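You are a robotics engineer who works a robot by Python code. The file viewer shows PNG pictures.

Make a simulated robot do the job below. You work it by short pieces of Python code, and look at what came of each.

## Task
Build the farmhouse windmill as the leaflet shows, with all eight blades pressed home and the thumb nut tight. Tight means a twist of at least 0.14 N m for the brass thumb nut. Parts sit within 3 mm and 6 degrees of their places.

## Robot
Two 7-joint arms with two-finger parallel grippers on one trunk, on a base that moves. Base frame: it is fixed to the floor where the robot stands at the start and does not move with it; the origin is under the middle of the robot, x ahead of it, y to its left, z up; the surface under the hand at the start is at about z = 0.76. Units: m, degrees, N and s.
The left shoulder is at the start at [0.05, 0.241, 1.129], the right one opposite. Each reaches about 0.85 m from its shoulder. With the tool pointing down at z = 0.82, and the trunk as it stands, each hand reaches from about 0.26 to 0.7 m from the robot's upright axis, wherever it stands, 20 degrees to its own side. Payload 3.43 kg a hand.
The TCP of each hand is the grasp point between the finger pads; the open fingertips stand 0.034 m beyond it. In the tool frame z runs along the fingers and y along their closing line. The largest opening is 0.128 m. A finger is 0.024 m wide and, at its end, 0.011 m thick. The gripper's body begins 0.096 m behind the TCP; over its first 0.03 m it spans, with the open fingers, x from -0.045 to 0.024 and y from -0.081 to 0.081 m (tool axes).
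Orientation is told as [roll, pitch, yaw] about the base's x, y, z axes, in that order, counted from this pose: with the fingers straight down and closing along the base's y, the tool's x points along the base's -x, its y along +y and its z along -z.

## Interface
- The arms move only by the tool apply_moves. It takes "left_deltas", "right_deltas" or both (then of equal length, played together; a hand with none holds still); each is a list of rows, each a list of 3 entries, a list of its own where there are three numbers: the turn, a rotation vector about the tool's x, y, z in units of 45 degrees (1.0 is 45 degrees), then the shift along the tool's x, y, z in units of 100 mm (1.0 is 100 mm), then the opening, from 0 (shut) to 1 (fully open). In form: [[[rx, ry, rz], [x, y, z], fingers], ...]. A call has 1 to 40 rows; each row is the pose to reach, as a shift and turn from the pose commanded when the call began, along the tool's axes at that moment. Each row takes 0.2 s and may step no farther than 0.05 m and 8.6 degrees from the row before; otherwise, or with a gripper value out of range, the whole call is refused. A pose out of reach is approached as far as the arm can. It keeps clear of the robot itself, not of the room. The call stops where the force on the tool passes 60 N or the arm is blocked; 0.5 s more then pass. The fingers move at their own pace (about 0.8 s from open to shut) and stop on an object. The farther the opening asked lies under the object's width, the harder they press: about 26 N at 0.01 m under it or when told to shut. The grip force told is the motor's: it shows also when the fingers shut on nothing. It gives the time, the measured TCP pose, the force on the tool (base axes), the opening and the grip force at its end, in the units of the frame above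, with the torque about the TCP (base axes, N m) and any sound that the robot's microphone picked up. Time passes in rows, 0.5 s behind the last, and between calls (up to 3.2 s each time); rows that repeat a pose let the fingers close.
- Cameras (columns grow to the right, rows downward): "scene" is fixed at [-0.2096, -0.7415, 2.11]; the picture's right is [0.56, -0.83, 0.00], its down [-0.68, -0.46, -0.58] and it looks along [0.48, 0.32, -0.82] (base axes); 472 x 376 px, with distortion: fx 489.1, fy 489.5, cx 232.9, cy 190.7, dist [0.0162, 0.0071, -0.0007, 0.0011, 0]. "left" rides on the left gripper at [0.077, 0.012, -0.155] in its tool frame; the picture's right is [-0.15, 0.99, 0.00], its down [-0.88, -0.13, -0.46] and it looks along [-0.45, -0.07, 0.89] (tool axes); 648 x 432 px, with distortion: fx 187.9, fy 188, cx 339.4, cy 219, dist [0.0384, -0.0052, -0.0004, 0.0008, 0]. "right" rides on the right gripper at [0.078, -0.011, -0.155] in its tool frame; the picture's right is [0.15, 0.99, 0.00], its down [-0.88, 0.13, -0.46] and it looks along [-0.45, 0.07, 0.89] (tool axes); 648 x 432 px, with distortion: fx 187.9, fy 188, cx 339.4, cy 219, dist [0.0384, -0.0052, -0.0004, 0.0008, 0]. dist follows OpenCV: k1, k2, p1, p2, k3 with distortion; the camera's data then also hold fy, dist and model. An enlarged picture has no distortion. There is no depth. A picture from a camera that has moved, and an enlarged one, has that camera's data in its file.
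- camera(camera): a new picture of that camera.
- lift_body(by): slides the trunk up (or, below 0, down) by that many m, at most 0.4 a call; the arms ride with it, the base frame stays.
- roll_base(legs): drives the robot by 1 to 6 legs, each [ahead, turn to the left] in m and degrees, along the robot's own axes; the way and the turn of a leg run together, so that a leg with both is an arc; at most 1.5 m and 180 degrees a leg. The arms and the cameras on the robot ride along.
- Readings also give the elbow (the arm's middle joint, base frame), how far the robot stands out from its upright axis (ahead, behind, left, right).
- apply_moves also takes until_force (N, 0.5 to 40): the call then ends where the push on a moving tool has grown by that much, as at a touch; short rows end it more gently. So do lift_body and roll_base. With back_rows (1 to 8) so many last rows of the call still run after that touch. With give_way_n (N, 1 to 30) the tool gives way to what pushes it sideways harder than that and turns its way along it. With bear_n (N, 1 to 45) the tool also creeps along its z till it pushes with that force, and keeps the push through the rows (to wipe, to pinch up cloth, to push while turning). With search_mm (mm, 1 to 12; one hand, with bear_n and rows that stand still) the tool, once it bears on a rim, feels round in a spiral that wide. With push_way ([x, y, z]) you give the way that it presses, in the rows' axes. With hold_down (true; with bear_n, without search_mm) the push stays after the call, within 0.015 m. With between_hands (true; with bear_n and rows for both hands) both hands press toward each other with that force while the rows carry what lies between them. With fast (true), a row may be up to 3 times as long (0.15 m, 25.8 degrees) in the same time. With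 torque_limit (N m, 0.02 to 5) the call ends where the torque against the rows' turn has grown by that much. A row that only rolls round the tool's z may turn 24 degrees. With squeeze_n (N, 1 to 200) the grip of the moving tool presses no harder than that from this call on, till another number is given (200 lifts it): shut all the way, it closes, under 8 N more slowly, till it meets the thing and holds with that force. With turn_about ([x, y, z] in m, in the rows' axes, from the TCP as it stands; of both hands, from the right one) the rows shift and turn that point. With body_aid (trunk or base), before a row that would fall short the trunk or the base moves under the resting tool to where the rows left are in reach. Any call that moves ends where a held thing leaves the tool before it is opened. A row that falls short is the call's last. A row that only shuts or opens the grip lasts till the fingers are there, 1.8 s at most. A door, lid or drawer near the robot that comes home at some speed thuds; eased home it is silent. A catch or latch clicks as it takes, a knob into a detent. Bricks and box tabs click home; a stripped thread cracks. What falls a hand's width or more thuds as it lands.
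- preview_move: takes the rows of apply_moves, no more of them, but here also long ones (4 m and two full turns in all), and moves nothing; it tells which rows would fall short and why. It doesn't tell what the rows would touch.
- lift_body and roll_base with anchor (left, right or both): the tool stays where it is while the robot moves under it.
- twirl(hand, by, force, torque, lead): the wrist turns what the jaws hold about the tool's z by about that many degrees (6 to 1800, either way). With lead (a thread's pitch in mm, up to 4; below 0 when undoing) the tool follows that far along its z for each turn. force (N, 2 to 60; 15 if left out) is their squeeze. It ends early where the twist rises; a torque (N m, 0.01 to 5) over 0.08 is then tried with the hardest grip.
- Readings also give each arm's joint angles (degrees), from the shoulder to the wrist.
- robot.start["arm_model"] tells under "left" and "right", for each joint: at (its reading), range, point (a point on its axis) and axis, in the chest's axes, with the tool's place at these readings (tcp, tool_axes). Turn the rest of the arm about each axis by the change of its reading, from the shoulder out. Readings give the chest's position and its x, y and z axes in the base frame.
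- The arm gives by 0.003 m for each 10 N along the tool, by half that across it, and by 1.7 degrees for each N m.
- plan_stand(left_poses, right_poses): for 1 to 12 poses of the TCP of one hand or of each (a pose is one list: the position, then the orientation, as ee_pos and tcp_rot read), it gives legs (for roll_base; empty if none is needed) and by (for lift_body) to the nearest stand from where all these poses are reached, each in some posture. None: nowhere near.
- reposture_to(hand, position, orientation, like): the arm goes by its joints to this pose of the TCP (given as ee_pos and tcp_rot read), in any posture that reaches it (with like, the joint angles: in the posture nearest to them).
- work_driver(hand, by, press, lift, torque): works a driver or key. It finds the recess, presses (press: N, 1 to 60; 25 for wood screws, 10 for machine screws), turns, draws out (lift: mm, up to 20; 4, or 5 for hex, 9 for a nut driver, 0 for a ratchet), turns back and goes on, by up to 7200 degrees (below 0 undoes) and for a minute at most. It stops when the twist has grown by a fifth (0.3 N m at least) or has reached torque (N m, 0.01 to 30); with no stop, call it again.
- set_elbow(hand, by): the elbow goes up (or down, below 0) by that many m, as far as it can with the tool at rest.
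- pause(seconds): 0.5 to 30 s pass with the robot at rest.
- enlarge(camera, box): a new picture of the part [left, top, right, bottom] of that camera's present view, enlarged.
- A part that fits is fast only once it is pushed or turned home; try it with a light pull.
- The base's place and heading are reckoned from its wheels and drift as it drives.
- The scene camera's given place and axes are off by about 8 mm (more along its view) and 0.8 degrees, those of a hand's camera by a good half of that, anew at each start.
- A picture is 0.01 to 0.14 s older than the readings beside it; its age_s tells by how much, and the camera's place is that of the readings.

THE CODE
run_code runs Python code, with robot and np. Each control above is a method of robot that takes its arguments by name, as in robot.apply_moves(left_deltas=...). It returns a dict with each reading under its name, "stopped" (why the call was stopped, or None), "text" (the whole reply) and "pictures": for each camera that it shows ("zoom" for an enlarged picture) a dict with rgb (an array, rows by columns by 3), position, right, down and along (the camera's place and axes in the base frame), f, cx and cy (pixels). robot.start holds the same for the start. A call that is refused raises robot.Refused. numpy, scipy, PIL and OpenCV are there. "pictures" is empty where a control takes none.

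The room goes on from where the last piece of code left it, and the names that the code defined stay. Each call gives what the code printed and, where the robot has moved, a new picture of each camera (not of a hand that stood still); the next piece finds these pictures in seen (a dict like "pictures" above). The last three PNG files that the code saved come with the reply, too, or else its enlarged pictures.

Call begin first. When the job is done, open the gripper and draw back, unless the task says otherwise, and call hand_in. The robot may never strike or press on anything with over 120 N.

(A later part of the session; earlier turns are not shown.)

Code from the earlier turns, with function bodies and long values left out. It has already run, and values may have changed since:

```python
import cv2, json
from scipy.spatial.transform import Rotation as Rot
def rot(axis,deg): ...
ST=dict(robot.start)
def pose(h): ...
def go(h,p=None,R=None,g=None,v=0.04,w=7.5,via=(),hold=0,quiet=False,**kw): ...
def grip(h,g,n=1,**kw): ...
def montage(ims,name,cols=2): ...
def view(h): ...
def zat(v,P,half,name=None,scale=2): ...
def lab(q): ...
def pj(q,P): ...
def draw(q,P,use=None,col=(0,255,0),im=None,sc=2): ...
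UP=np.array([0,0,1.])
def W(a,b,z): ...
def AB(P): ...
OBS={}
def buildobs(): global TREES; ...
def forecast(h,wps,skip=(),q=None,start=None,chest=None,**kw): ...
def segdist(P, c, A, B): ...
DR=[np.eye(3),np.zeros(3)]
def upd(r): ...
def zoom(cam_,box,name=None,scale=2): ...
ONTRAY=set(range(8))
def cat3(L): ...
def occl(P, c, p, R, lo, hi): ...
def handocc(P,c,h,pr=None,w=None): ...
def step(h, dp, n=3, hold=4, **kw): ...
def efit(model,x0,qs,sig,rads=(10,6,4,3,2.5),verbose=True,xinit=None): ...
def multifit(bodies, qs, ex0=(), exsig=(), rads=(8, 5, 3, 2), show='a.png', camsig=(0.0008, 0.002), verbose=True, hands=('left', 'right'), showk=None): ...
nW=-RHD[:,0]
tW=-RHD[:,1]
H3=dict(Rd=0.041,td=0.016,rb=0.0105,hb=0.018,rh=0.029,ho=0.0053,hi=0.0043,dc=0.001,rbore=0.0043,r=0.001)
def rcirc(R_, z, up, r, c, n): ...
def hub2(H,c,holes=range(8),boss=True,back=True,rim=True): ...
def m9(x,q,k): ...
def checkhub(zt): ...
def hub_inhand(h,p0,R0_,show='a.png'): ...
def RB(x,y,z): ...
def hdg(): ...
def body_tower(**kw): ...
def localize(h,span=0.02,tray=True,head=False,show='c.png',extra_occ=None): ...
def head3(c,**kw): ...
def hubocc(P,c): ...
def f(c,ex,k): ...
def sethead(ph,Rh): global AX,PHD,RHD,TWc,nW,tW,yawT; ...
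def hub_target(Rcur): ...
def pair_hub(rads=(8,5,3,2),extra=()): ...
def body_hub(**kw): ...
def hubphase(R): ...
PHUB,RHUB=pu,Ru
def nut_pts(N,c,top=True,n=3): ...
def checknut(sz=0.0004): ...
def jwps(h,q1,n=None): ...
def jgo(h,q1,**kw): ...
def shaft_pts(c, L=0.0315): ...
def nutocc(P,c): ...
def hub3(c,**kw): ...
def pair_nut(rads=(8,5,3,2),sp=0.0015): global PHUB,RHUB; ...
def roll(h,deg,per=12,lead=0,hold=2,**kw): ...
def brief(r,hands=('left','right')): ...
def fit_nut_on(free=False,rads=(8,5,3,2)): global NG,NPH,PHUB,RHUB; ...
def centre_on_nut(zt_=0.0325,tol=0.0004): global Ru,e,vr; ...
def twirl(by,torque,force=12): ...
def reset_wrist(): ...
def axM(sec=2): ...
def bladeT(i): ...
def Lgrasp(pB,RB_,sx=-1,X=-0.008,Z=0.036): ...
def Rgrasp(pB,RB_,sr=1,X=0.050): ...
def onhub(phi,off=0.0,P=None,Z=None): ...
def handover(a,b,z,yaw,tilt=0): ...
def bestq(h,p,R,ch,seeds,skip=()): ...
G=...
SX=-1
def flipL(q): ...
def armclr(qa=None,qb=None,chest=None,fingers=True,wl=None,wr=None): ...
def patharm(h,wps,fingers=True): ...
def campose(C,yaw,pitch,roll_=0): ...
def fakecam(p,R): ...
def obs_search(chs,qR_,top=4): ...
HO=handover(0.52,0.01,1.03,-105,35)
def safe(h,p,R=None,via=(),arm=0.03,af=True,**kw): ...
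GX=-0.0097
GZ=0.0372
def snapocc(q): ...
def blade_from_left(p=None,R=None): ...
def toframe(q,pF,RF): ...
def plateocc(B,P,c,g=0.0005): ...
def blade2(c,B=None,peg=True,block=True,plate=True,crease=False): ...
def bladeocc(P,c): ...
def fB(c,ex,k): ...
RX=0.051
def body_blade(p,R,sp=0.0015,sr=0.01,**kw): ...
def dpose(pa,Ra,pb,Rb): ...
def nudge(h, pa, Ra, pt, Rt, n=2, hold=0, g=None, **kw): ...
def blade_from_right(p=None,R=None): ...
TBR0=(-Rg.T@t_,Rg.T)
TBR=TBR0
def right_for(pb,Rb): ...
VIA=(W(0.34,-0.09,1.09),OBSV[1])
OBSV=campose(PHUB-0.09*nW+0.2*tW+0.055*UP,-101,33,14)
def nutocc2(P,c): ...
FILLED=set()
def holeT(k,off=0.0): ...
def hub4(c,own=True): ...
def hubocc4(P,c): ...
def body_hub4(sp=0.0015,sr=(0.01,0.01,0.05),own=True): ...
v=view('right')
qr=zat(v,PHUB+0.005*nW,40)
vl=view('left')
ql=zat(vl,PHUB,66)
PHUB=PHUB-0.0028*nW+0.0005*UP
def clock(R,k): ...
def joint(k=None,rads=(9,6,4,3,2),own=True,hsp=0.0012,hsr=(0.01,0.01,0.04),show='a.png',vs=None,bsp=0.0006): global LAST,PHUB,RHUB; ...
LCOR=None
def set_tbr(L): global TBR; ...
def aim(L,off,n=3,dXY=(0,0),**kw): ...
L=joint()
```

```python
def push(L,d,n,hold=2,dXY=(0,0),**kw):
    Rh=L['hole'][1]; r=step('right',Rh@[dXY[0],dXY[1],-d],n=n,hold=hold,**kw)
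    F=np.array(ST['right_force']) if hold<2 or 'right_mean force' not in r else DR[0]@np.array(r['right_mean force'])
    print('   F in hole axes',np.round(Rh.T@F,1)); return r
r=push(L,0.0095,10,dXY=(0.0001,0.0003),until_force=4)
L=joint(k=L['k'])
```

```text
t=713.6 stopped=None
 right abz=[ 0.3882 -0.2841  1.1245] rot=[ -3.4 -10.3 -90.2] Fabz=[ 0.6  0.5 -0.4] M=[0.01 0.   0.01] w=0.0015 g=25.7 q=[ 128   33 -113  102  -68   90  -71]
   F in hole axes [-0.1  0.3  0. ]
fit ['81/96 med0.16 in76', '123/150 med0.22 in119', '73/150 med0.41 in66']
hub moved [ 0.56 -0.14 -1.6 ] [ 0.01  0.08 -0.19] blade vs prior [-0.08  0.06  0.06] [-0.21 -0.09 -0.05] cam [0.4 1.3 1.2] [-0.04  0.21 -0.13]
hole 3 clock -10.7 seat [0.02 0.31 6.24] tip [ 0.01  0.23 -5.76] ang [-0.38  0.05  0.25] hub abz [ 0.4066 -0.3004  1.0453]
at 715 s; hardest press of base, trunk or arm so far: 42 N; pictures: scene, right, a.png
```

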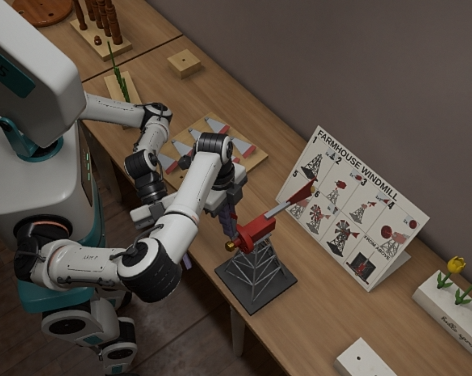

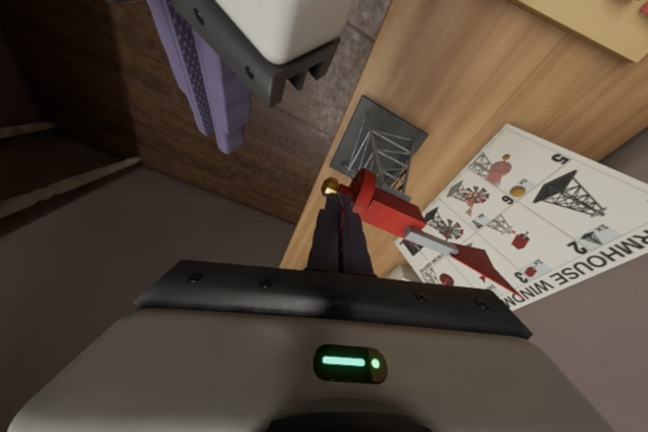

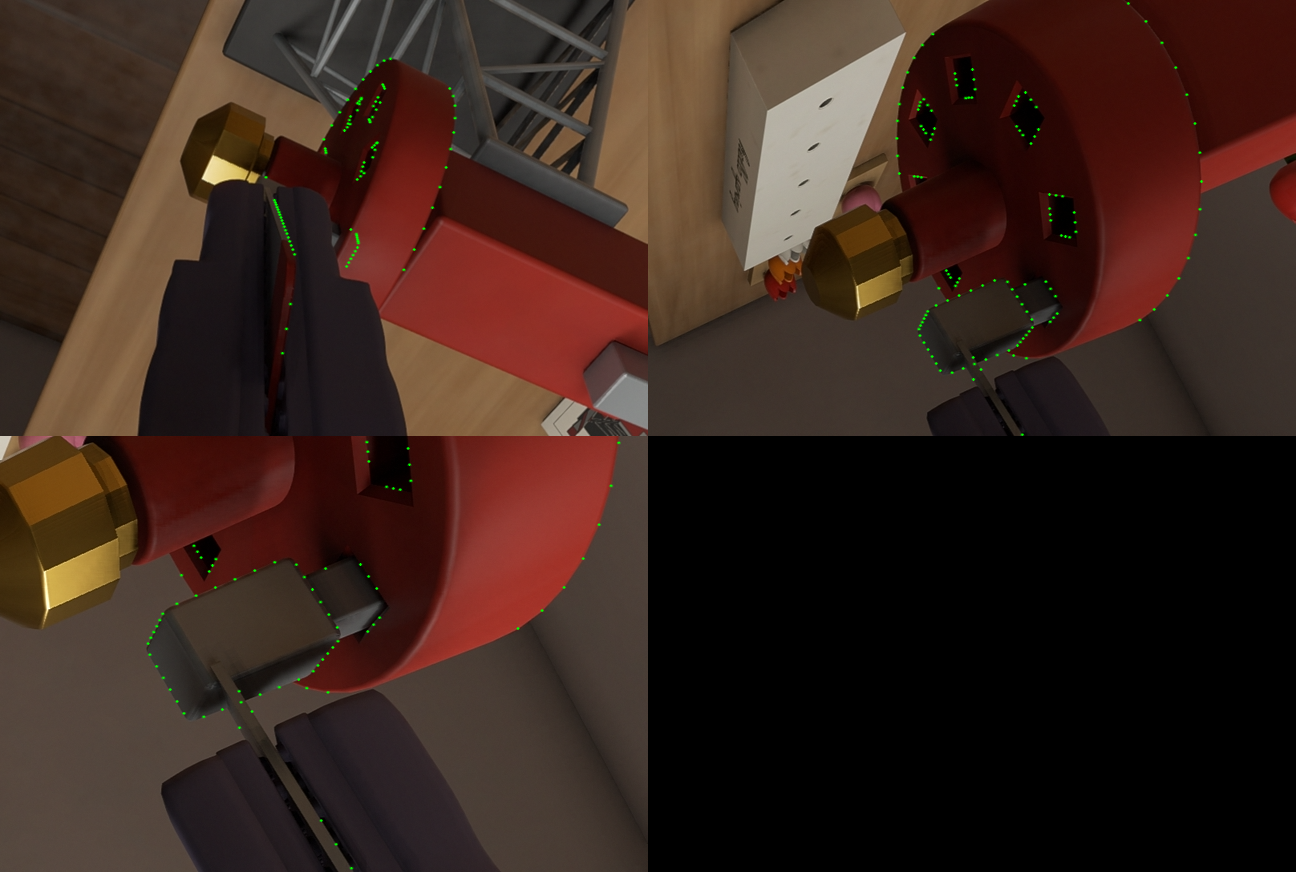

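```python
def sounds(r): return [l for l in r['text'].split('\n') if any(w in l.lower() for w in ('sound','heard','click','thud','crack','microphone'))]
for i in range(8):
    Rh=L['hole'][1]; p,R=pose('right'); dt=R.T@(Rh@[0,0,-0.0015])/0.1
    r=upd(robot.apply_moves(right_deltas=[[[0,0,0],list(dt/2),0.0],[[0,0,0],list(dt),0.0]]+[[[0,0,0],list(dt),0.0]]*3))
    F=Rh.T@DR[0]@np.array(r['right_mean force']); print(i,np.round(F,1),np.round(AB(ST['right_ee_pos']),4),np.round(Rh.T@ST['right_moment'],2),sounds(r),r['stopped'])
    if F[2]>7 or sounds(r): break
L=joint(k=L['k'])
```

```text
0 [-0.3  0.1  0. ] [ 0.3894 -0.2835  1.1253] [-0.02  0.01  0.  ] [] None
1 [ 0.1  0.  -0.4] [ 0.3917 -0.2822  1.1249] [-0.03  0.01  0.  ] [] None
2 [0.  0.  0.4] [ 0.3922 -0.2832  1.1254] [ 0.02 -0.01 -0.01] [] None
3 [0.6 0.3 0.4] [ 0.393  -0.2832  1.1257] [-0.02 -0.02 -0.01] ['heard: snap'] None
fit ['83/86 med0.13 in80', '118/145 med0.22 in115', '68/145 med0.35 in63']
hub moved [-0.18  0.03  1.97] [ 0.08 -0.25 -0.06] blade vs prior [-0.29 -0.03 -0.04] [-0.24 -0.11 -0.1 ] cam [2.1 0.7 1.1] [-0.03  0.12 -0.12]
hole 3 clock -10.7 seat [0.19 0.49 0.37] tip [  0.19   0.46 -11.63] ang [-0.15 -0.03  0.25] hub abz [ 0.4046 -0.3002  1.0455]
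at 720 s; hardest press of base, trunk or arm so far: 42 N; pictures: scene, right, a.png
```

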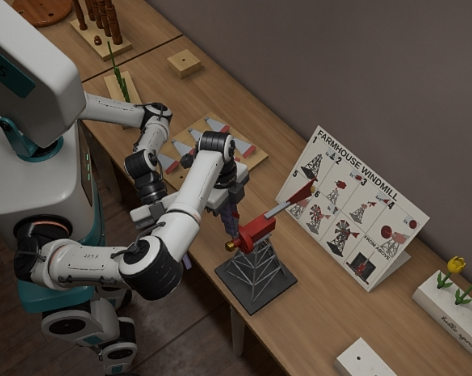

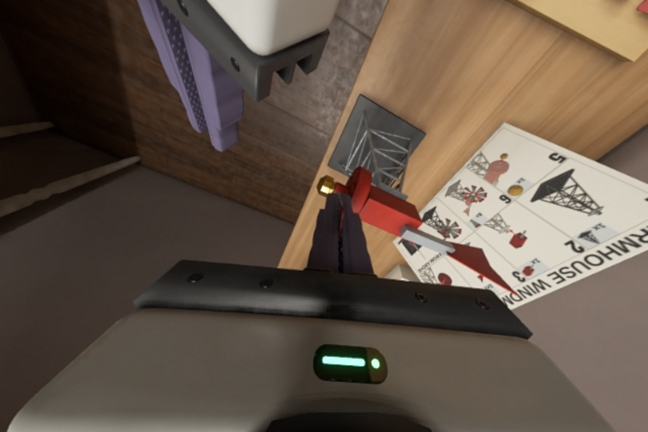

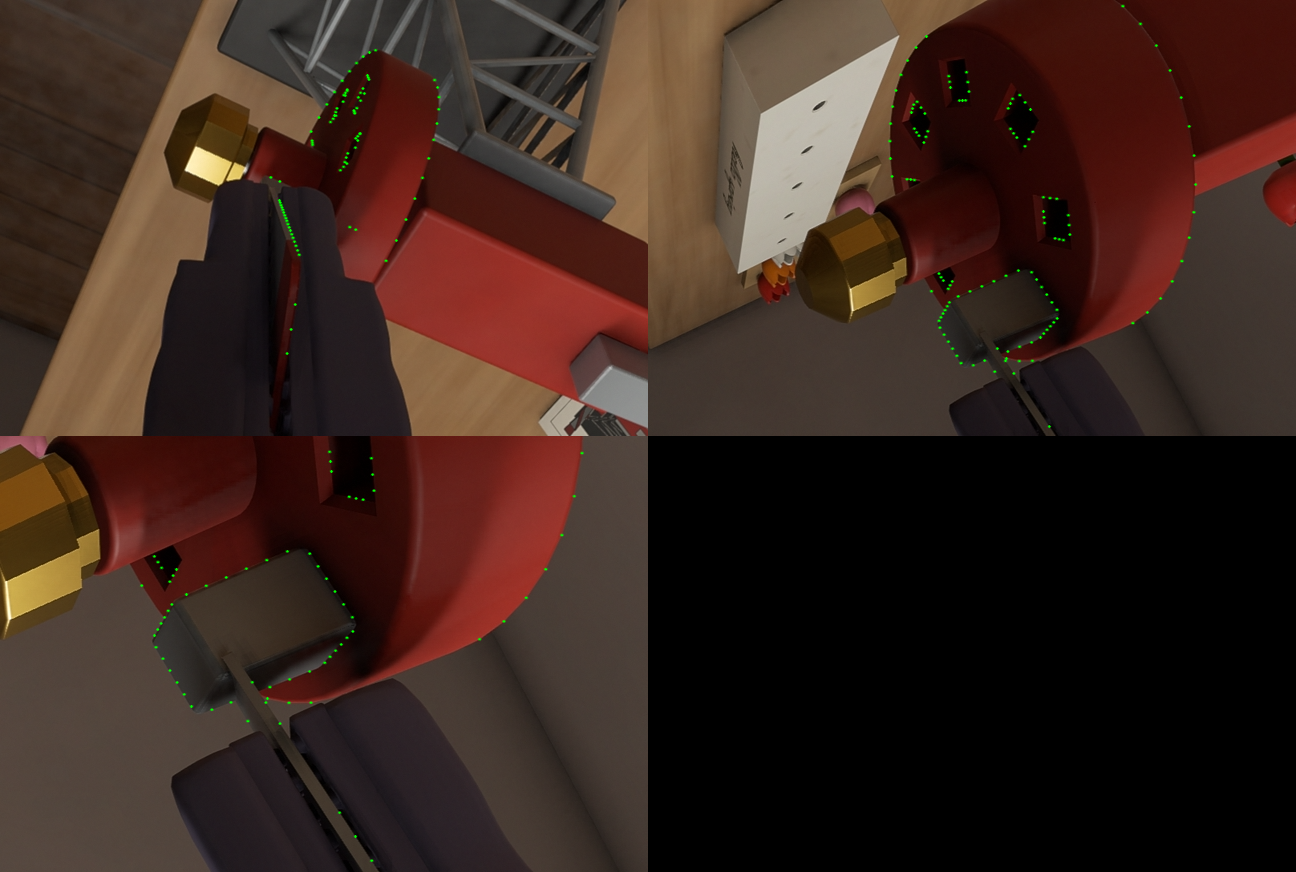

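```python
def zstep(dz,hold=3):
    Rh=LAST['hole'][1]; p,R=pose('right'); dt=R.T@(Rh@[0,0,dz])/0.1
    r=upd(robot.apply_moves(right_deltas=[[[0,0,0],list(dt/2),0.0],[[0,0,0],list(dt),0.0]]+[[[0,0,0],list(dt),0.0]]*hold))
    F=Rh.T@DR[0]@np.array(r['right_mean force']); print('  dz %.1f'%(dz*1000),'F',np.round(F,1),np.round(AB(ST['right_ee_pos']),4),sounds(r),r['stopped'] or ''); return F,sounds(r)
for i in range(4):
    F,s=zstep(-0.0008)
    if F[2]>4.5: break
for i in range(10):
    F,s=zstep(0.0008)
    if F[2]<-2.5 or s: break
L=joint(k=L['k'])
```

```text
dz -0.8 F [0.6 0.6 1.3] [ 0.393  -0.2835  1.1256] [] 
  dz -0.8 F [-0.1 -0.1  2.5] [ 0.3934 -0.2833  1.1257] [] 
  dz -0.8 F [0.4 0.5 3.8] [ 0.3949 -0.2822  1.1265] [] 
  dz -0.8 F [0.4 0.1 4.9] [ 0.3953 -0.2818  1.1266] [] 
  dz 0.8 F [ 2.1 -0.5  3.5] [ 0.3936 -0.282   1.1241] [] 
  dz 0.8 F [1.9 0.3 2.8] [ 0.3933 -0.2823  1.124 ] [] 
  dz 0.8 F [ 0.8 -0.5  0.8] [ 0.394  -0.2841  1.1252] [] 
  dz 0.8 F [ 0.2  1.1 -0.5] [ 0.3937 -0.2827  1.125 ] [] 
  dz 0.8 F [ 0.2  0.5 -0.5] [ 0.3937 -0.2828  1.125 ] [] 
  dz 0.8 F [ 0.1  1.1 -1. ] [ 0.3917 -0.2837  1.1254] [] 
  dz 0.8 F [-0.5 -0.1 -2.2] [ 0.3914 -0.2841  1.1253] [] 
  dz 0.8 F [-0.3 -0.2 -2.7] [ 0.3912 -0.2839  1.1252] [] 
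fit ['85/88 med0.12 in82', '122/145 med0.24 in118', '69/145 med0.31 in63']
hub moved [-0.02  0.05  0.49] [ 0.4   0.42 -0.12] blade vs prior [-0.22  0.01 -0.15] [-0.18 -0.14 -0.14] cam [0.6 0.8 1.5] [-0.02  0.08 -0.09]
hole 3 clock -10.5 seat [0.19 0.54 0.37] tip [  0.19   0.5  -11.63] ang [-0.21 -0.01  0.29] hub abz [ 0.4041 -0.3002  1.0455]
at 734 s; hardest press of base, trunk or arm so far: 42 N; pictures: scene, a.png
```

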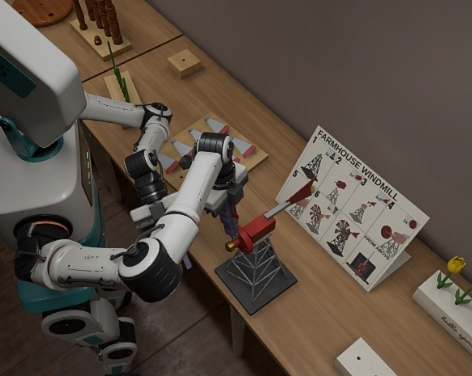

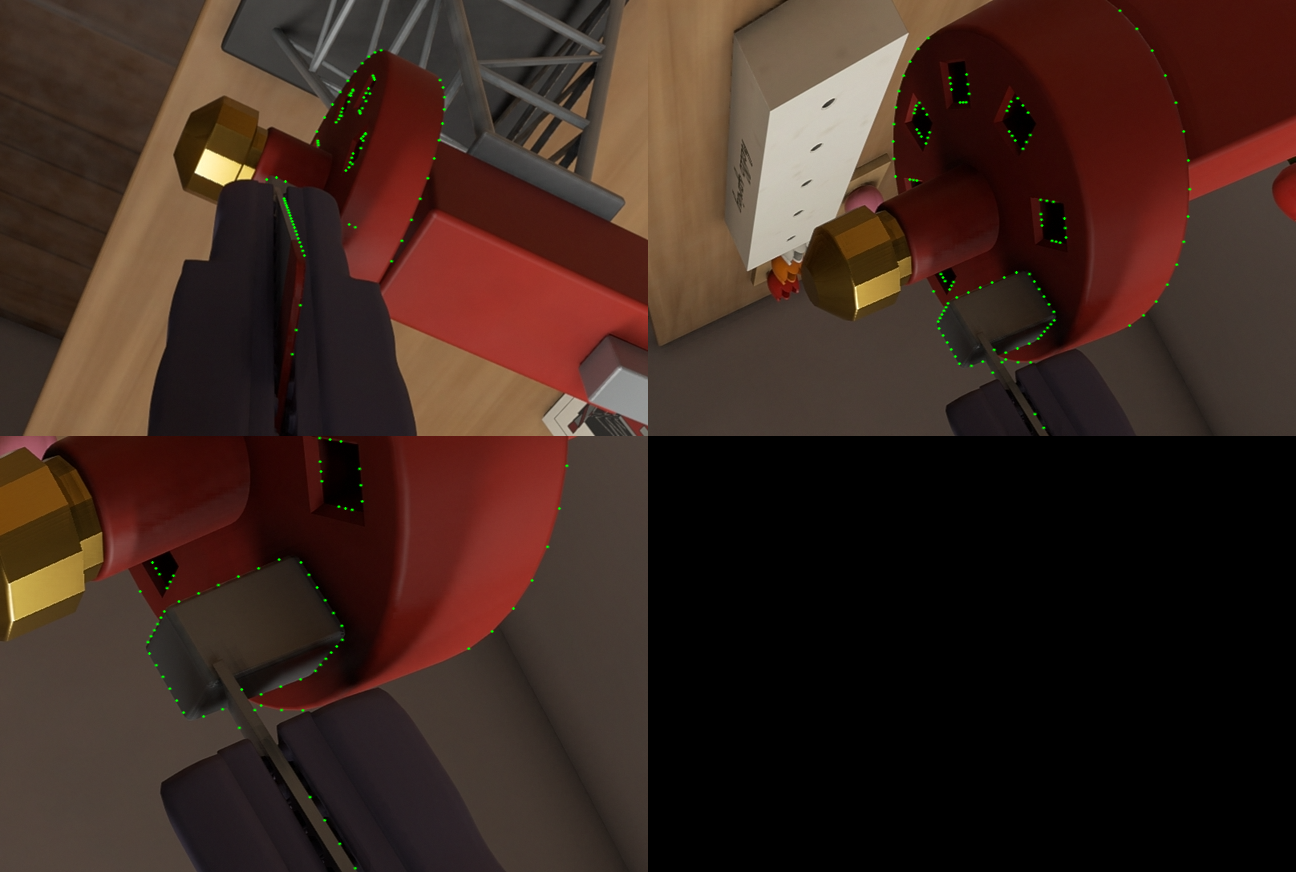

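```python
zstep(-0.002)
K1=L['k']; FILLED.add(K1)
grip('right',0.11,2)
p0,R0_=pose('right'); go('right',p0-0.095*R0_[:,2],R0_,v=0.025)
for i in range(3):
    z=zoom('left',[400,10,640,260],'z%d.png'%i,scale=1); robot.pause(seconds=0.5)
```

```text
dz -2.0 F [0.7 0.8 0.4] [ 0.392  -0.2842  1.1255] [] 
t=736.3 stopped=None
 right abz=[ 0.392  -0.2842  1.1255] rot=[ -3.1 -10.2 -90.5] Fabz=[-0.8 -0.5  0.2] M=[-0.01 -0.04  0.02] w=0.0144 g=0.1 q=[ 128   32 -114  101  -68   89  -71]
t=737.5 stopped=None
 right abz=[ 0.3909 -0.2661  1.2194] rot=[ -3.1 -10.1 -90.4] Fabz=[-1.  -0.6 -0.1] M=[-0.02  0.    0.01] w=0.0144 g=0.0 q=[ 135   28 -108   91  -60  100  -75]
at 740 s; hardest press of base, trunk or arm so far: 42 N; pictures: scene, right, z0.png, z1.png, z2.png
```

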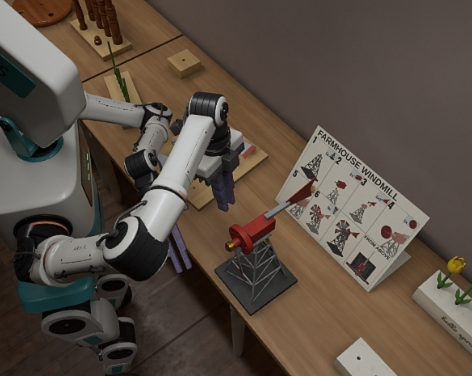

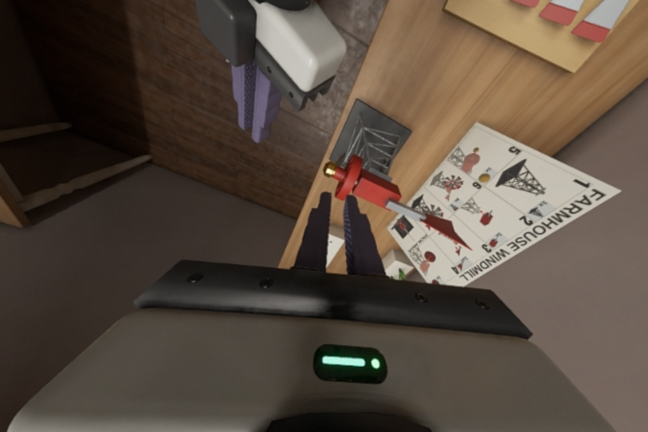

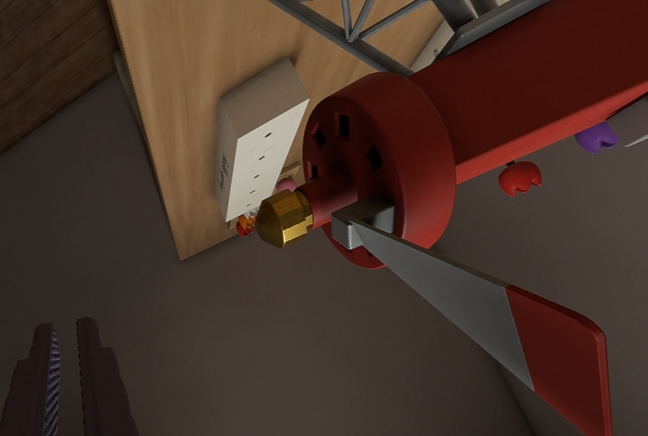

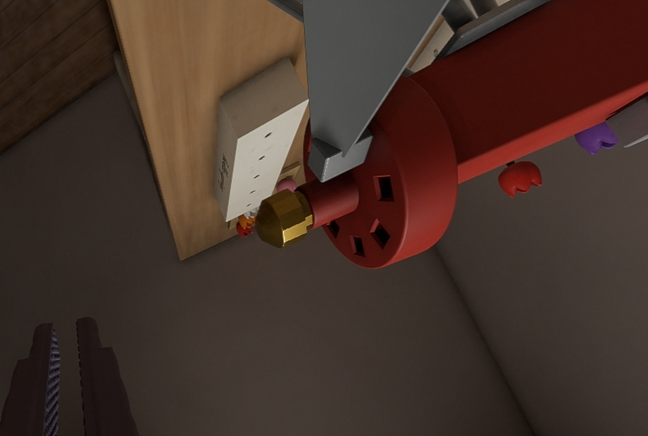

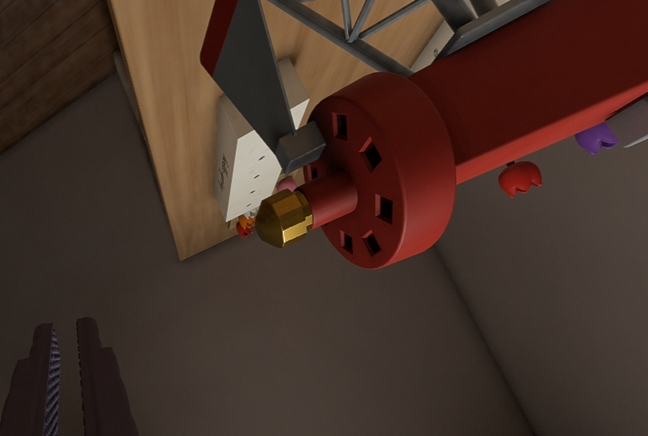

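```python
def left_leave():
    pm,Rm=Lgrasp(*HO,SX,X=GX,Z=GZ+0.06)
    safe('left',pm,Rm,via=[(VIA[0],OBSV[1])],g=0.27,quiet=True)
def fit_tray_blade(pB,RB_,show='a.png'):
    v=view('left'); qs=[zat(v,pB+RB_@[0.035,0,0.01],50),zat(v,pB+RB_@[0.005,0,0.01],30)]
    b=dict(p=pB,R=RB_,sp=np.array([0.0015,0.0015,0.0005]),sr=np.array([0.002,0.002,0.015]),f=lambda c,ex,k:blade2(c,peg=False))
    (r_,),_=multifit([b],qs,rads=(10,6,4,2.5),show=show); assert efit.inl>0.35
    return v,r_
def pick(i):
    pB,RB_=bladeT(i); p,R=Lgrasp(pB,RB_,SX,X=GX,Z=GZ)
    safe('left',p+[0,0,0.03],R,via=[(p+[0,0,0.12],R)],g=0.27,quiet=True)
    v,r_=fit_tray_blade(pB,RB_); print('blade vs map',*dpose(pB,RB_,*r_))
    assert np.abs(dpose(pB,RB_,*r_)[0]).max()<4
    pt,Rt=Lgrasp(*r_,SX,X=GX,Z=GZ)
    r=nudge('left',v['pa'],v['Ra'],pt+[0,0,0.004],Rt,n=4,g=0.22,until_force=4); assert not r['stopped'],r['stopped']
    for it in range(3):
        v,r_=fit_tray_blade(*r_); pt,Rt=Lgrasp(*r_,SX,X=GX,Z=GZ); d,a=dpose(pt,Rt,v['pa'],v['Ra']); print('tool off',d,a)
        if abs(d[0])<0.7 and abs(d[1])<0.8 and abs(d[2])<1.0: break
        r=nudge('left',v['pa'],v['Ra'],pt,Rt,n=2,until_force=4); assert not r['stopped'],r['stopped']
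    grip('left',0.0,3); assert 0.011<ST['left_gripper_width']<0.0128
    r=step('left',[0,0,0.02],n=6,hold=0,until_force=10); assert not r['stopped']
    assert 0.011<ST['left_gripper_width']<0.0128
    ONTRAY.discard(i)
    p0,R0_=pose('left'); safe('left',p0+[0,0,0.09],R0_,quiet=True)
left_leave(); pick(5)
```

```text
fit ['95/95 med0.28 in80', '56/95 med0.54 in41']
blade vs map [ 0.37  1.37 -0.25] [ 0.03 -0.01 -0.29]
fit ['74/74 med0.28 in61', '45/74 med0.37 in37']
tool off [ 0.15  0.7  -2.56] [ 0.32 -0.08 -0.13]
fit ['71/71 med0.34 in58', '42/71 med0.45 in34']
tool off [ 0.78 -0.06 -0.36] [-0.02  0.29 -0.21]
fit ['71/71 med0.35 in59', '41/71 med0.40 in34']
tool off [-0.18 -1.14  0.1 ] [ 0.04 -0.11  0.15]
t=753.2 stopped=None
 left abz=[0.5826 0.1567 0.8147] rot=[   0.1   -0.3 -102.4] Fabz=[-0.3 -0.5  0.9] M=[-0.03  0.04  0.  ] w=0.0119 g=26.0 q=[ 48  54 -65  98  65 -83 -19]
t=754.8 stopped=None
 left abz=[0.5821 0.1561 0.8327] rot=[   0.1   -0.2 -102.3] Fabz=[0.6 0.1 0.3] M=[-0.02  0.    0.02] w=0.0119 g=26.5 q=[ 50  55 -66 101  67 -84 -18]
at 756 s; hardest press of base, trunk or arm so far: 42 N; pictures: scene, left, a.png
```

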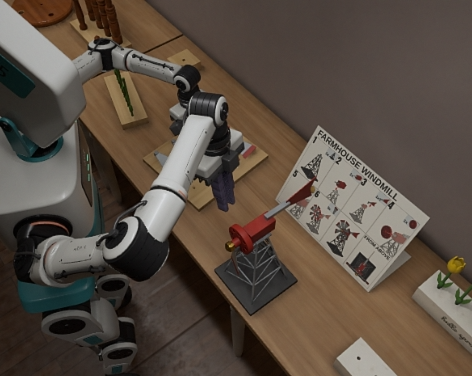

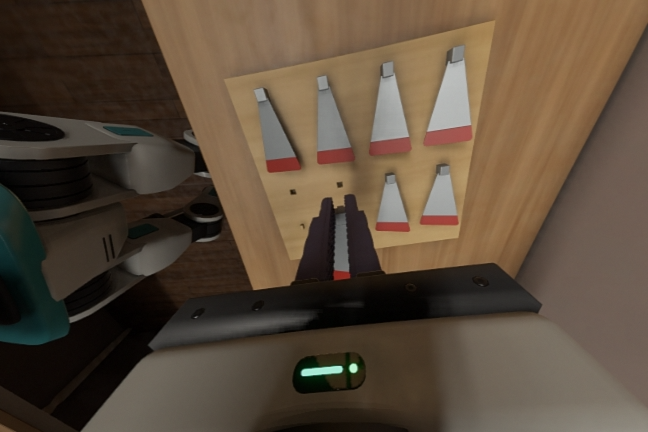

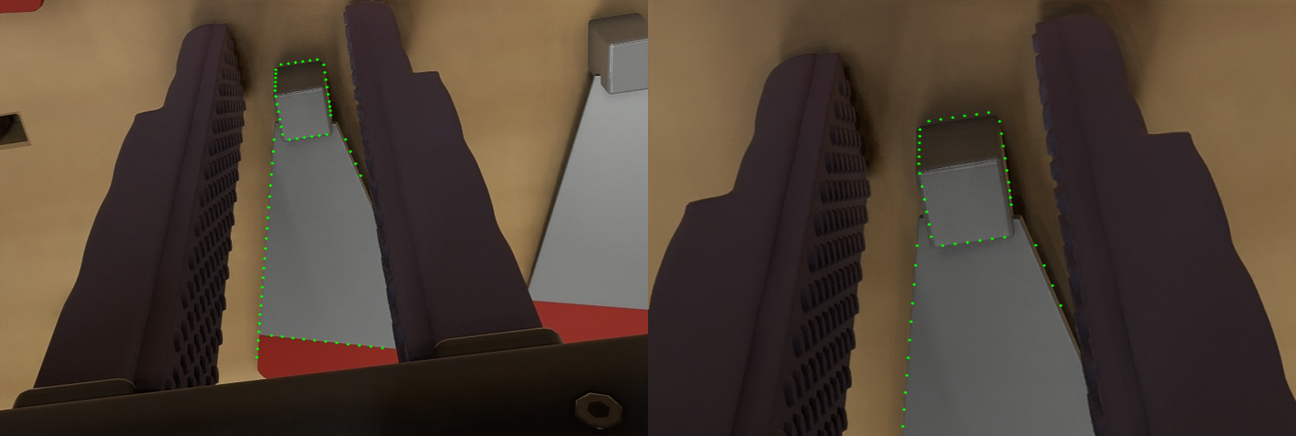

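```python
def midway(h,p,R,up=0.03):
    p0,R0_=pose(h); return (p0+p)/2+[0,0,up],R0_@Rot.from_rotvec(Rot.from_matrix(R0_.T@R).as_rotvec()*0.5).as_matrix()
def right_ready():
    p,R=Rgrasp(*HO,1,X=0.19); safe('right',p,R,via=[midway('right',p,R,0.03)],g=0.2,minclr=0.003)
def fit_ho(pb,Rb,sp=0.001,sr=0.006,half=42,rads=(9,6,4,3,2)):
    v=view('right'); q=zat(v,pb+Rb@[0.03,0,0.006],half)
    (r_,),_=multifit([body_blade(pb,Rb,sp=sp,sr=sr)],[q],rads=rads); assert efit.inl>0.55
    return v,r_
def hand_over():
    global TBR
    safe('left',*Lgrasp(*HO,SX,X=GX,Z=GZ),quiet=True); assert 0.011<ST['left_gripper_width']<0.0128
    pb,Rb=blade_from_left()
    safe('right',*Rgrasp(pb,Rb,1,X=0.145),g=0.2,quiet=True)
    v,r_=fit_ho(pb,Rb,sp=0.0012,sr=0.01); d,a=dpose(pb,Rb,*r_); print('blade vs left hand',d,a); assert np.abs(d).max()<3.5 and np.abs(a).max()<2.5
    r=nudge('right',v['pa'],v['Ra'],*Rgrasp(*r_,1,X=RX+0.006),n=6); assert not r['stopped']
    for it in range(4):
        v,r_=fit_ho(*r_,sr=0.004,half=45); pt,Rt=Rgrasp(*r_,1,X=RX); d,a=dpose(pt,Rt,v['pa'],v['Ra']); print('right tool off',d,a)
        if abs(d[0])<1.0 and abs(d[1])<1.2 and abs(d[2])<0.9: break
        assert np.abs(d).max()<10
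        r=nudge('right',v['pa'],v['Ra'],pt,Rt,n=2); assert not r['stopped']
    tb=(v['Ra'].T@(r_[0]-v['pa']),v['Ra'].T@r_[1])
    r=grip('right',0.0,3); assert ST['right_grasp_force']>20 and 0.0005<ST['right_gripper_width']<0.003
    grip('left',0.25,2)
    p0,R0_=pose('left'); go('left',p0-0.025*R0_[:,2],R0_,v=0.0125,quiet=True)
    p0,R0_=pose('left'); go('left',p0-0.04*R0_[:,2],R0_,g=0.1,quiet=True)
    t=TBR0[0].copy(); t[0]=tb[0][0]; t[2]=tb[0][2]; TBR=(t,TBR0[1]); print('TBR',t*1000)
right_ready(); hand_over()
```

```text
t=759.5 stopped=None
 right abz=[ 0.4949 -0.0868  1.1914] rot=[-33.6  10.  162.1] Fabz=[ 0.8 -0.9  0.1] M=[-0.01  0.02 -0.03] w=0.0252 g=0.1 q=[ 128   18 -117   82  -24   62   17]
  forecast (0.015, 'rotor', 45) now (0.09, 'rotor', 24)
fit ['103/107 med0.16 in98']
blade vs left hand [-1.7  -0.68  2.24] [-0.14  0.76  0.19]
fit ['68/77 med0.19 in65']
right tool off [ 0.54 -0.74 -6.14] [ 0.03  0.07 -0.03]
fit ['61/73 med0.14 in59']
right tool off [-0.21 -0.35 -0.67] [ 0.05  0.03 -0.04]
t=767.6 stopped=None
 right abz=[ 0.5136 -0.0105  1.0782] rot=[-34.2  10.2 162.1] Fabz=[-0.2 -1.4  0.2] M=[-0.07  0.    0.04] w=0.0011 g=25.7 q=[ 118    8 -120   84  -28   45   19]
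t=768.6 stopped=None
 left abz=[0.5287 0.0419 1.0422] rot=[   0.3  -55.  -122.8] Fabz=[ 1.1  0.5 -0.3] M=[ 0.01 -0.05  0.01] w=0.0319 g=0.0 q=[ 43  67 -42 111 116 -61 -52]
TBR [-3.529  11.4127 51.6552]
at 770 s; hardest press of base, trunk or arm so far: 42 N; pictures: scene, right, left, a.png
```

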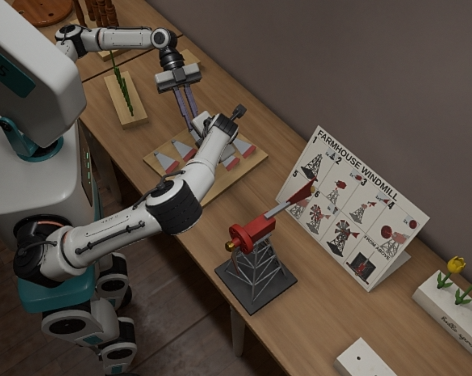

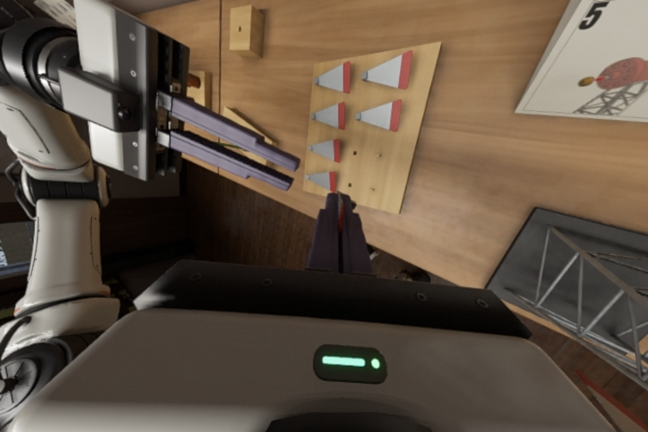

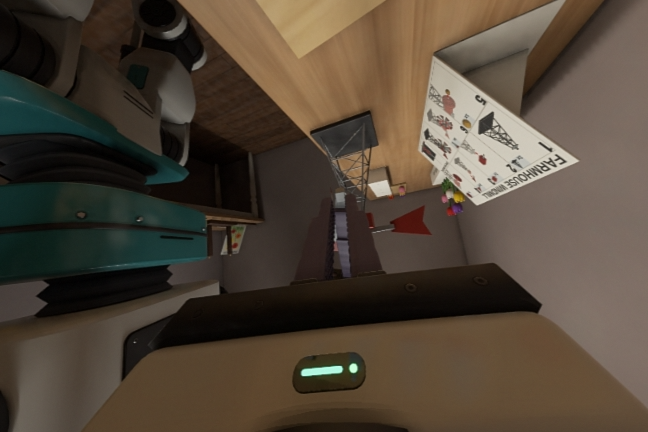

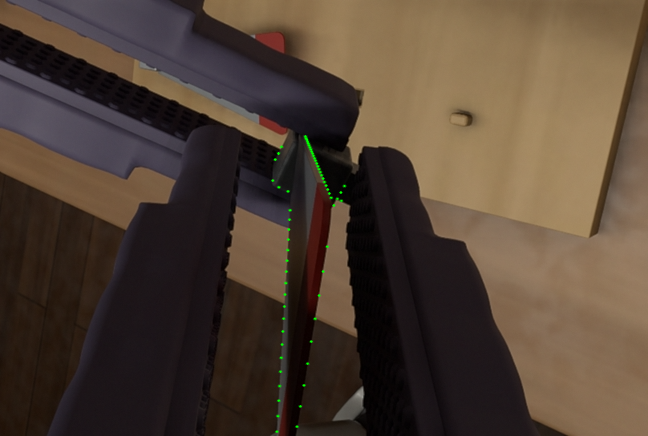

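```python
PH0=PHUB.copy(); ZH0=RHUB[:,2].copy()
OBS['rotor']=G@np.array([nW,tW,UP])+PH0
OBS['shaft']=np.array([[x,0.013*np.cos(t),0.013*np.sin(t)] for x in (-0.04,-0.03,-0.02) for t in np.linspace(0,6.28,9)])@np.array([nW,tW,UP])+PH0
buildobs()
BPTS=np.array([[0,0,-0.012],[0,0,0],[0,0,0.016],[-0.007,0,0.008],[0.05,0.019,0.018],[0.05,-0.019,0.006],[0.097,0.03,0.022],[0.097,-0.03,0.002]])
def heldclr(wps):
    pa,Ra=pose('right'); best=(9,)
    for pb,Rb in wps:
        rv=Rot.from_matrix(Ra.T@Rb).as_rotvec()
        for s in np.linspace(0,1,15):
            p,R=blade_from_right(pa+(pb-pa)*s,Ra@Rot.from_rotvec(rv*s).as_matrix()); P=BPTS@R.T+p
            for k in ('rotor','shaft','head','tail','tower'): best=min(best,(round(float(TREES[k].query(P)[0].min()-0.006),3),k))
        pa,Ra=pb,Rb
    return best
def carry(phi=0):
    pb,Rb=onhub(phi,0.055,PH0,ZH0); p,R=right_for(pb+0.02*UP,Rb)
    p0,R0_=pose('right'); rv=Rot.from_matrix(R0_.T@R).as_rotvec()
    via=[(W(0.42,-0.075,1.14),R0_@Rot.from_rotvec(rv*0.45).as_matrix()),(W(0.325,-0.16,1.15),R0_@Rot.from_rotvec(rv*0.8).as_matrix())]
    c=heldclr(via+[(p,R)]); print('held',c,forecast('right',via+[(p,R)],w=0.002),patharm('right',via+[(p,R)])); assert c[0]>0.008
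    safe('right',p,R,via=via,arm=0.015,minclr=0.015)
def left_watch():
    safe('left',*OBSV,via=[(VIA[0],OBSV[1])],arm=0.02,g=0.1)
carry()
print(patharm('left',[(VIA[0],OBSV[1]),OBSV]))
left_watch()
for i in range(2):
    z=zoom('left',[400,0,640,250],'z%d.png'%i,scale=1); robot.pause(seconds=0.5)
```

```text
held (0.016, 'rotor') ((0.024, 'rotor', 39), np.float64(5.891925822747063e-16), array([ 130.4651,   47.6659, -110.7528,  108.1658,  -62.1519,   91.4886,  -76.3149])) (0.057, 0.095)
t=774.2 stopped=None
 right abz=[ 0.3368 -0.2985  1.1464] rot=[  0.3   0.  -90.1] Fabz=[-0.1 -0.1 -0.3] M=[0.   0.   0.01] w=0.0011 g=26.2 q=[ 131   47 -112  108  -61   92  -77]
  forecast (0.024, 'rotor', 39) now (0.023, 'rotor', 39)
(0.058, 0.072)
t=777.3 stopped=None
 left abz=[ 0.2566 -0.2608  1.0761] rot=[  20.2  -54.4 -142.7] Fabz=[ 0.2 -0.1  0.2] M=[-0.01 -0.02  0.  ] w=0.0128 g=0.1 q=[ 60   3 -71 118  43 -67  14]
  forecast (0.038, 'rotor', 24) now (0.034, 'rotor', 24)
at 778 s; hardest press of base, trunk or arm so far: 42 N; pictures: scene, right, left, z0.png, z1.png
```

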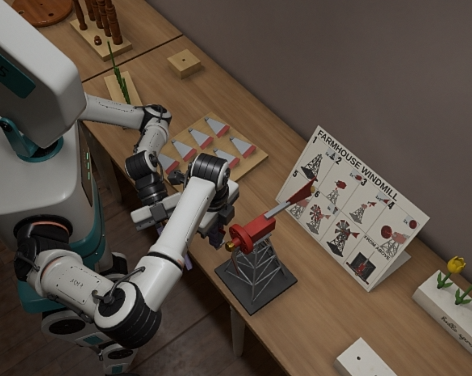

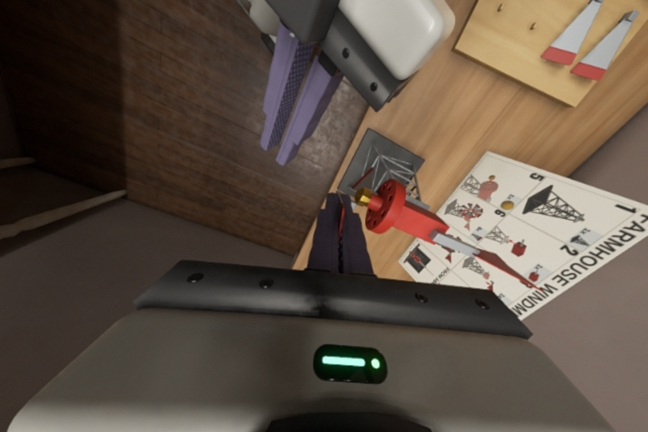

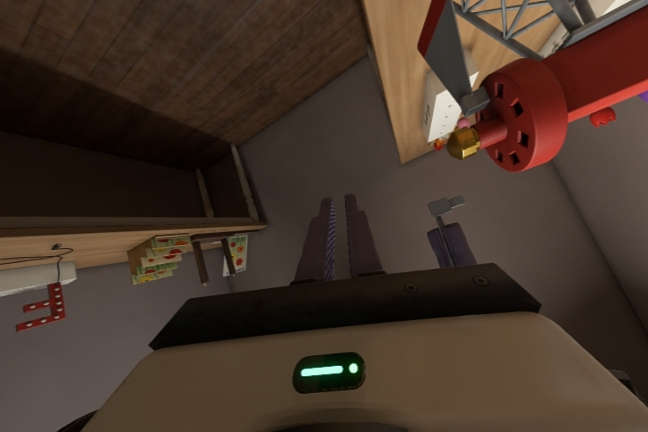

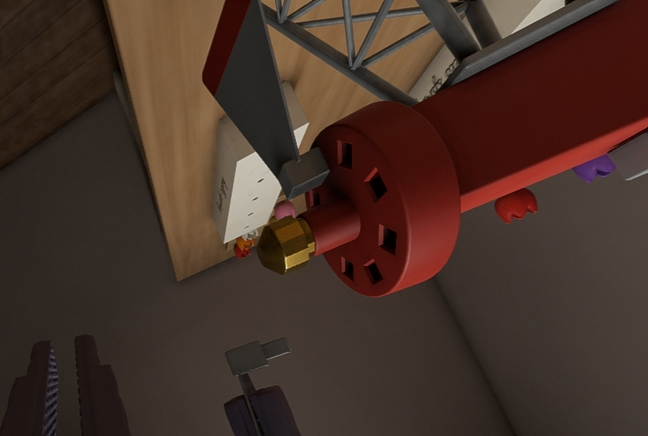

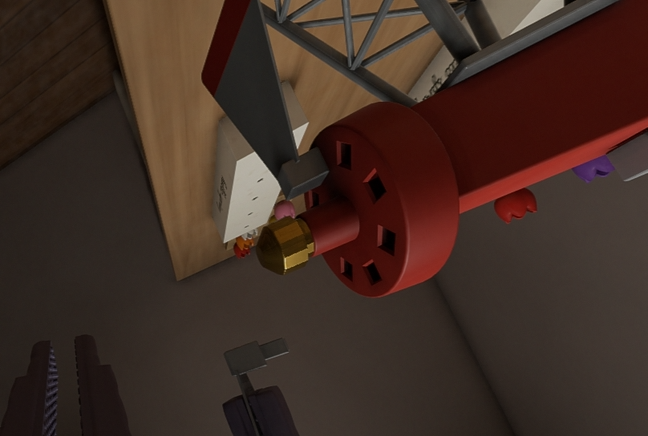

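```python
def edgemap(q):
    L=lab(q); g=np.sqrt((cv2.Sobel(L,cv2.CV_32F,1,0)**2+cv2.Sobel(L,cv2.CV_32F,0,1)**2).sum(2)); return cv2.GaussianBlur(np.minimum(g,40),(0,0),2.0)
def setclock(k,c):
    global RHUB
    RHUB=RHUB@rot([0,0,1],clock(RHUB,k)-c)
def findphase(k,c0,span=30,st=1.5):
    v,vl=view('right'),view('left'); qs=[zat(v,PHUB,70),zat(vl,PHUB,105)]; gs=[edgemap(q) for q in qs]; sc=[]
    cs=np.arange(c0-span,c0+span+0.1,st)
    for c in cs:
        setclock(k,c); s=0
        for q,g in zip(qs,gs):
            P,T,U=hub4(RHUB.T@(q['position']-PHUB)); U[:96]=False; P=(P@RHUB.T+PHUB)[U]; P=P[~handocc(P,q['position'],'right')&~handocc(P,q['position'],'left')]
            uv=pj(q,P).astype(np.float32); ok=(uv[:,0]>0)&(uv[:,1]>0)&(uv[:,0]<g.shape[1]-1)&(uv[:,1]<g.shape[0]-1); uv=uv[ok]
            s+=cv2.remap(g,uv[None,:,0],uv[None,:,1],cv2.INTER_LINEAR).mean()
        sc.append(s)
    sc=np.array(sc); c=cs[sc.argmax()]; setclock(k,c); print('phase of',k,c,'score %.1f median %.1f'%(sc.max(),np.median(sc)))
    return v,vl
vs=findphase(K1,180)
L=joint(vs=vs,rads=(12,8,5,3,2))
```

```text
phase of 3 180.0 score 58.3 median 35.2
fit ['212/212 med0.20 in196', '152/276 med0.30 in150', '61/276 med0.31 in53']
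hub moved [1.02 0.13 0.46] [ 0.51  0.33 -0.37] blade vs prior [-1.6  -0.5  -0.17] [ 0.05  0.06 -0.08] cam [1.  0.6 1.1] [-0.1   0.17  0.1 ]
hole 7 clock 0.3 seat [18.21 -0.04 55.52] tip [18.28 -0.06 43.52] ang [-0.09 -0.33  0.48] hub abz [ 0.4036 -0.2994  1.0462]
at 779 s; hardest press of base, trunk or arm so far: 42 N; pictures: scene, a.png
```

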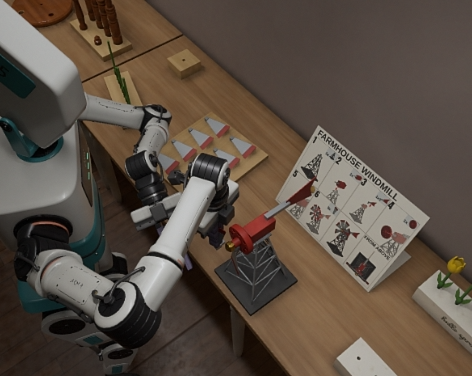

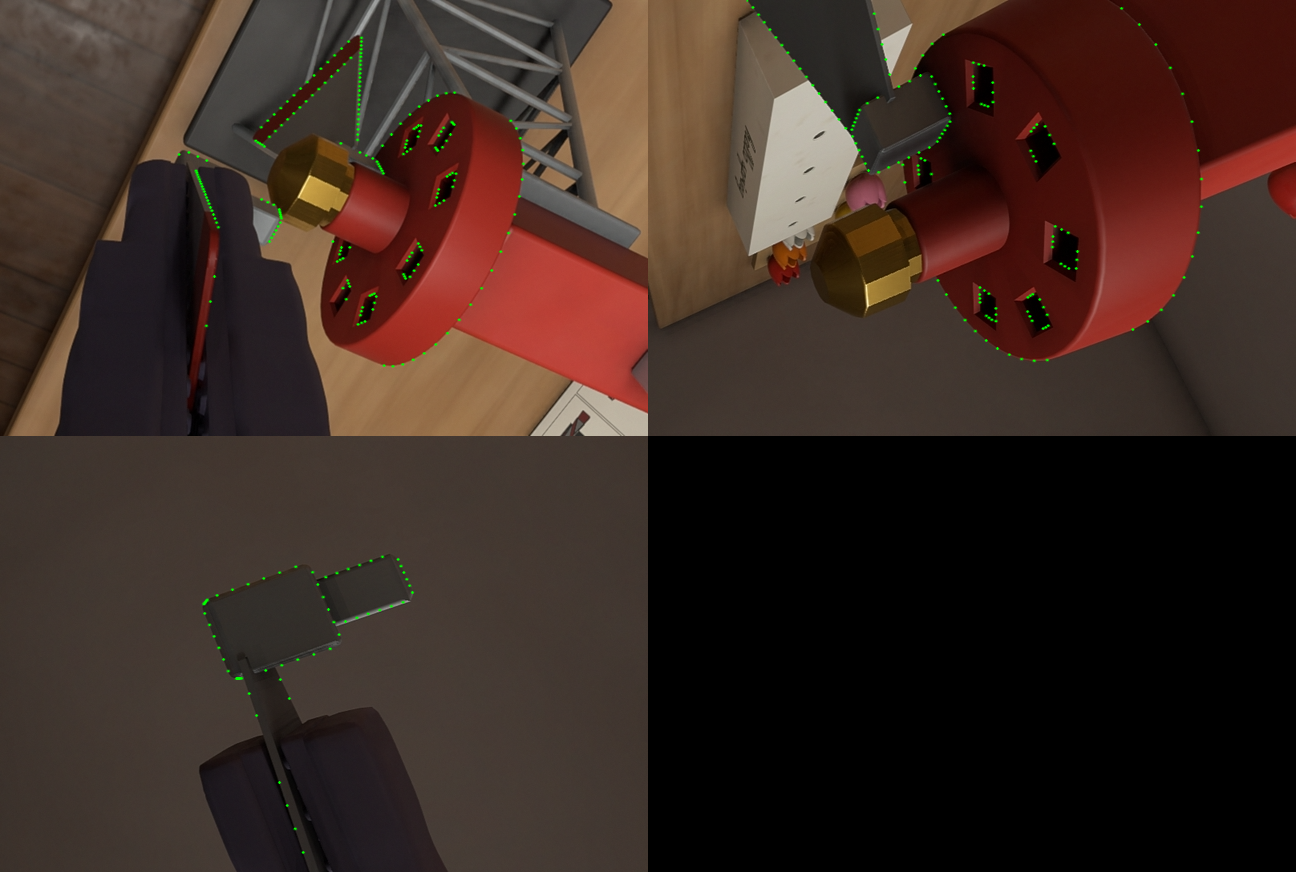

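```python
def line_up(L):
    k=L['k']; aim(L,0.024,n=6,until_force=3)
    L=joint(k=k,show=None); aim(L,0.0155,n=3,until_force=3)
    for it in range(4):
        L=joint(k=k)
        if abs(L['tip'][0])<0.55 and abs(L['tip'][1])<0.7 and np.abs(L['a']).max()<1.0: return L
        assert np.abs(L['tip'][:2]).max()<3
        aim(L,0.015,n=2,until_force=3)
    raise Exception('not lined up')
def insert(L):
    k=L['k']; r=push(L,L['d'][2]/1000-0.006,10,dXY=-L['tip'][:2]/1000*0.7,until_force=3); assert not r['stopped'],r['stopped']
    L=joint(k=k,show=None); assert L['d'][2]<8.5
    snap=False
    for i in range(9):
        F,s=zstep(-0.0015,hold=2); snap|=any('snap' in x for x in s)
        if F[2]>4.0: break
    print('snap',snap)
    assert snap
    for i in range(10):
        F,s=zstep(0.0012,hold=2)
        if F[2]<-2.0 or s: break
    L=joint(k=k); assert F[2]<-2.0 and L['d'][2]<0.9
    zstep(-0.0018)
    return L
L=line_up(L)
```

```text
t=781.4 stopped=None
 right abz=[ 0.3693 -0.3012  1.1267] rot=[  0.3   0.5 -90.1] Fabz=[-0.2 -0.8 -0.2] M=[0.05 0.01 0.01] w=0.0011 g=26.3 q=[ 127   43 -112  102  -63   89  -79]
fit ['163/171 med0.17 in151', '193/285 med0.26 in183', '82/285 med0.35 in70']
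hub moved [-1.12  0.67 -0.19] [-0.   -0.04 -0.02] blade vs prior [-1.09 -0.35  0.04] [-0.05  0.12  0.04] cam [0.9 1.  2.7] [-0.01  0.21  0.13]
hole 7 clock 0.4 seat [-1.23 -1.24 22.62] tip [-1.22 -1.27 10.62] ang [-0.12 -0.04  0.13] hub abz [ 0.4038 -0.2997  1.0449]
t=783.3 stopped=None
 right abz=[ 0.3772 -0.3009  1.13  ] rot=[  0.3   0.3 -90.1] Fabz=[ 0.4 -0.4  0. ] M=[-0.01 -0.   -0.04] w=0.0011 g=26.3 q=[ 126   42 -112  100  -63   89  -79]
fit ['171/178 med0.17 in154', '207/281 med0.26 in202', '103/281 med0.29 in94']
hub moved [ 0.36 -0.23 -0.65] [ 0.03  0.02 -0.03] blade vs prior [-0.08 -0.07 -0.19] [ 0.02 -0.07 -0.03] cam [0.3 1.  2.3] [0.   0.2  0.11]
hole 7 clock 0.4 seat [ 1.67 -1.34 15.9 ] tip [ 1.7  -1.35  3.9 ] ang [-0.06 -0.16  0.11] hub abz [ 0.4045 -0.2996  1.0453]
t=785.2 stopped=None
 right abz=[ 0.3772 -0.2994  1.1277] rot=[  0.1   0.6 -89.8] Fabz=[-0.7 -0.5  0.4] M=[-0.   -0.02  0.02] w=0.0011 g=25.2 q=[ 126   42 -111  100  -63   89  -80]
fit ['164/172 med0.19 in152', '182/273 med0.31 in168', '79/273 med0.43 in69']
hub moved [-0.02  0.25 -0.44] [-0.02 -0.11  0.01] blade vs prior [-0.39 -0.11  0.04] [0.07 0.06 0.06] cam [0.1 1.1 2.4] [-0.03  0.29  0.07]
hole 7 clock 0.4 seat [-1.39 -0.06 14.42] tip [-1.44 -0.    2.42] ang [ 0.28  0.2  -0.03] hub abz [ 0.4049 -0.2995  1.0451]
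t=786.8 stopped=None
 right abz=[ 0.3772 -0.2996  1.1293] rot=[  0.1   0.6 -89.8] Fabz=[-0.7 -0.2  0.4] M=[ 0.01 -0.02 -0.03] w=0.0011 g=25.8 q=[ 126   42 -111  100  -63   89  -80]
fit ['170/176 med0.17 in159', '188/278 med0.29 in177', '80/278 med0.39 in66']
hub moved [-0.52 -0.76  0.34] [-0.01  0.02  0.  ] blade vs prior [-0.31 -0.07 -0.06] [ 0.01  0.02 -0.04] cam [0.7 1.8 2.4] [0.02 0.28 0.08]
hole 7 clock 0.4 seat [-0.41  0.48 15.23] tip [-0.45  0.55  3.23] ang [ 0.32  0.21 -0.06] hub abz [ 0.4045 -0.3004  1.0453]
at 788 s; hardest press of base, trunk or arm so far: 42 N; pictures: scene, right, a.png
```

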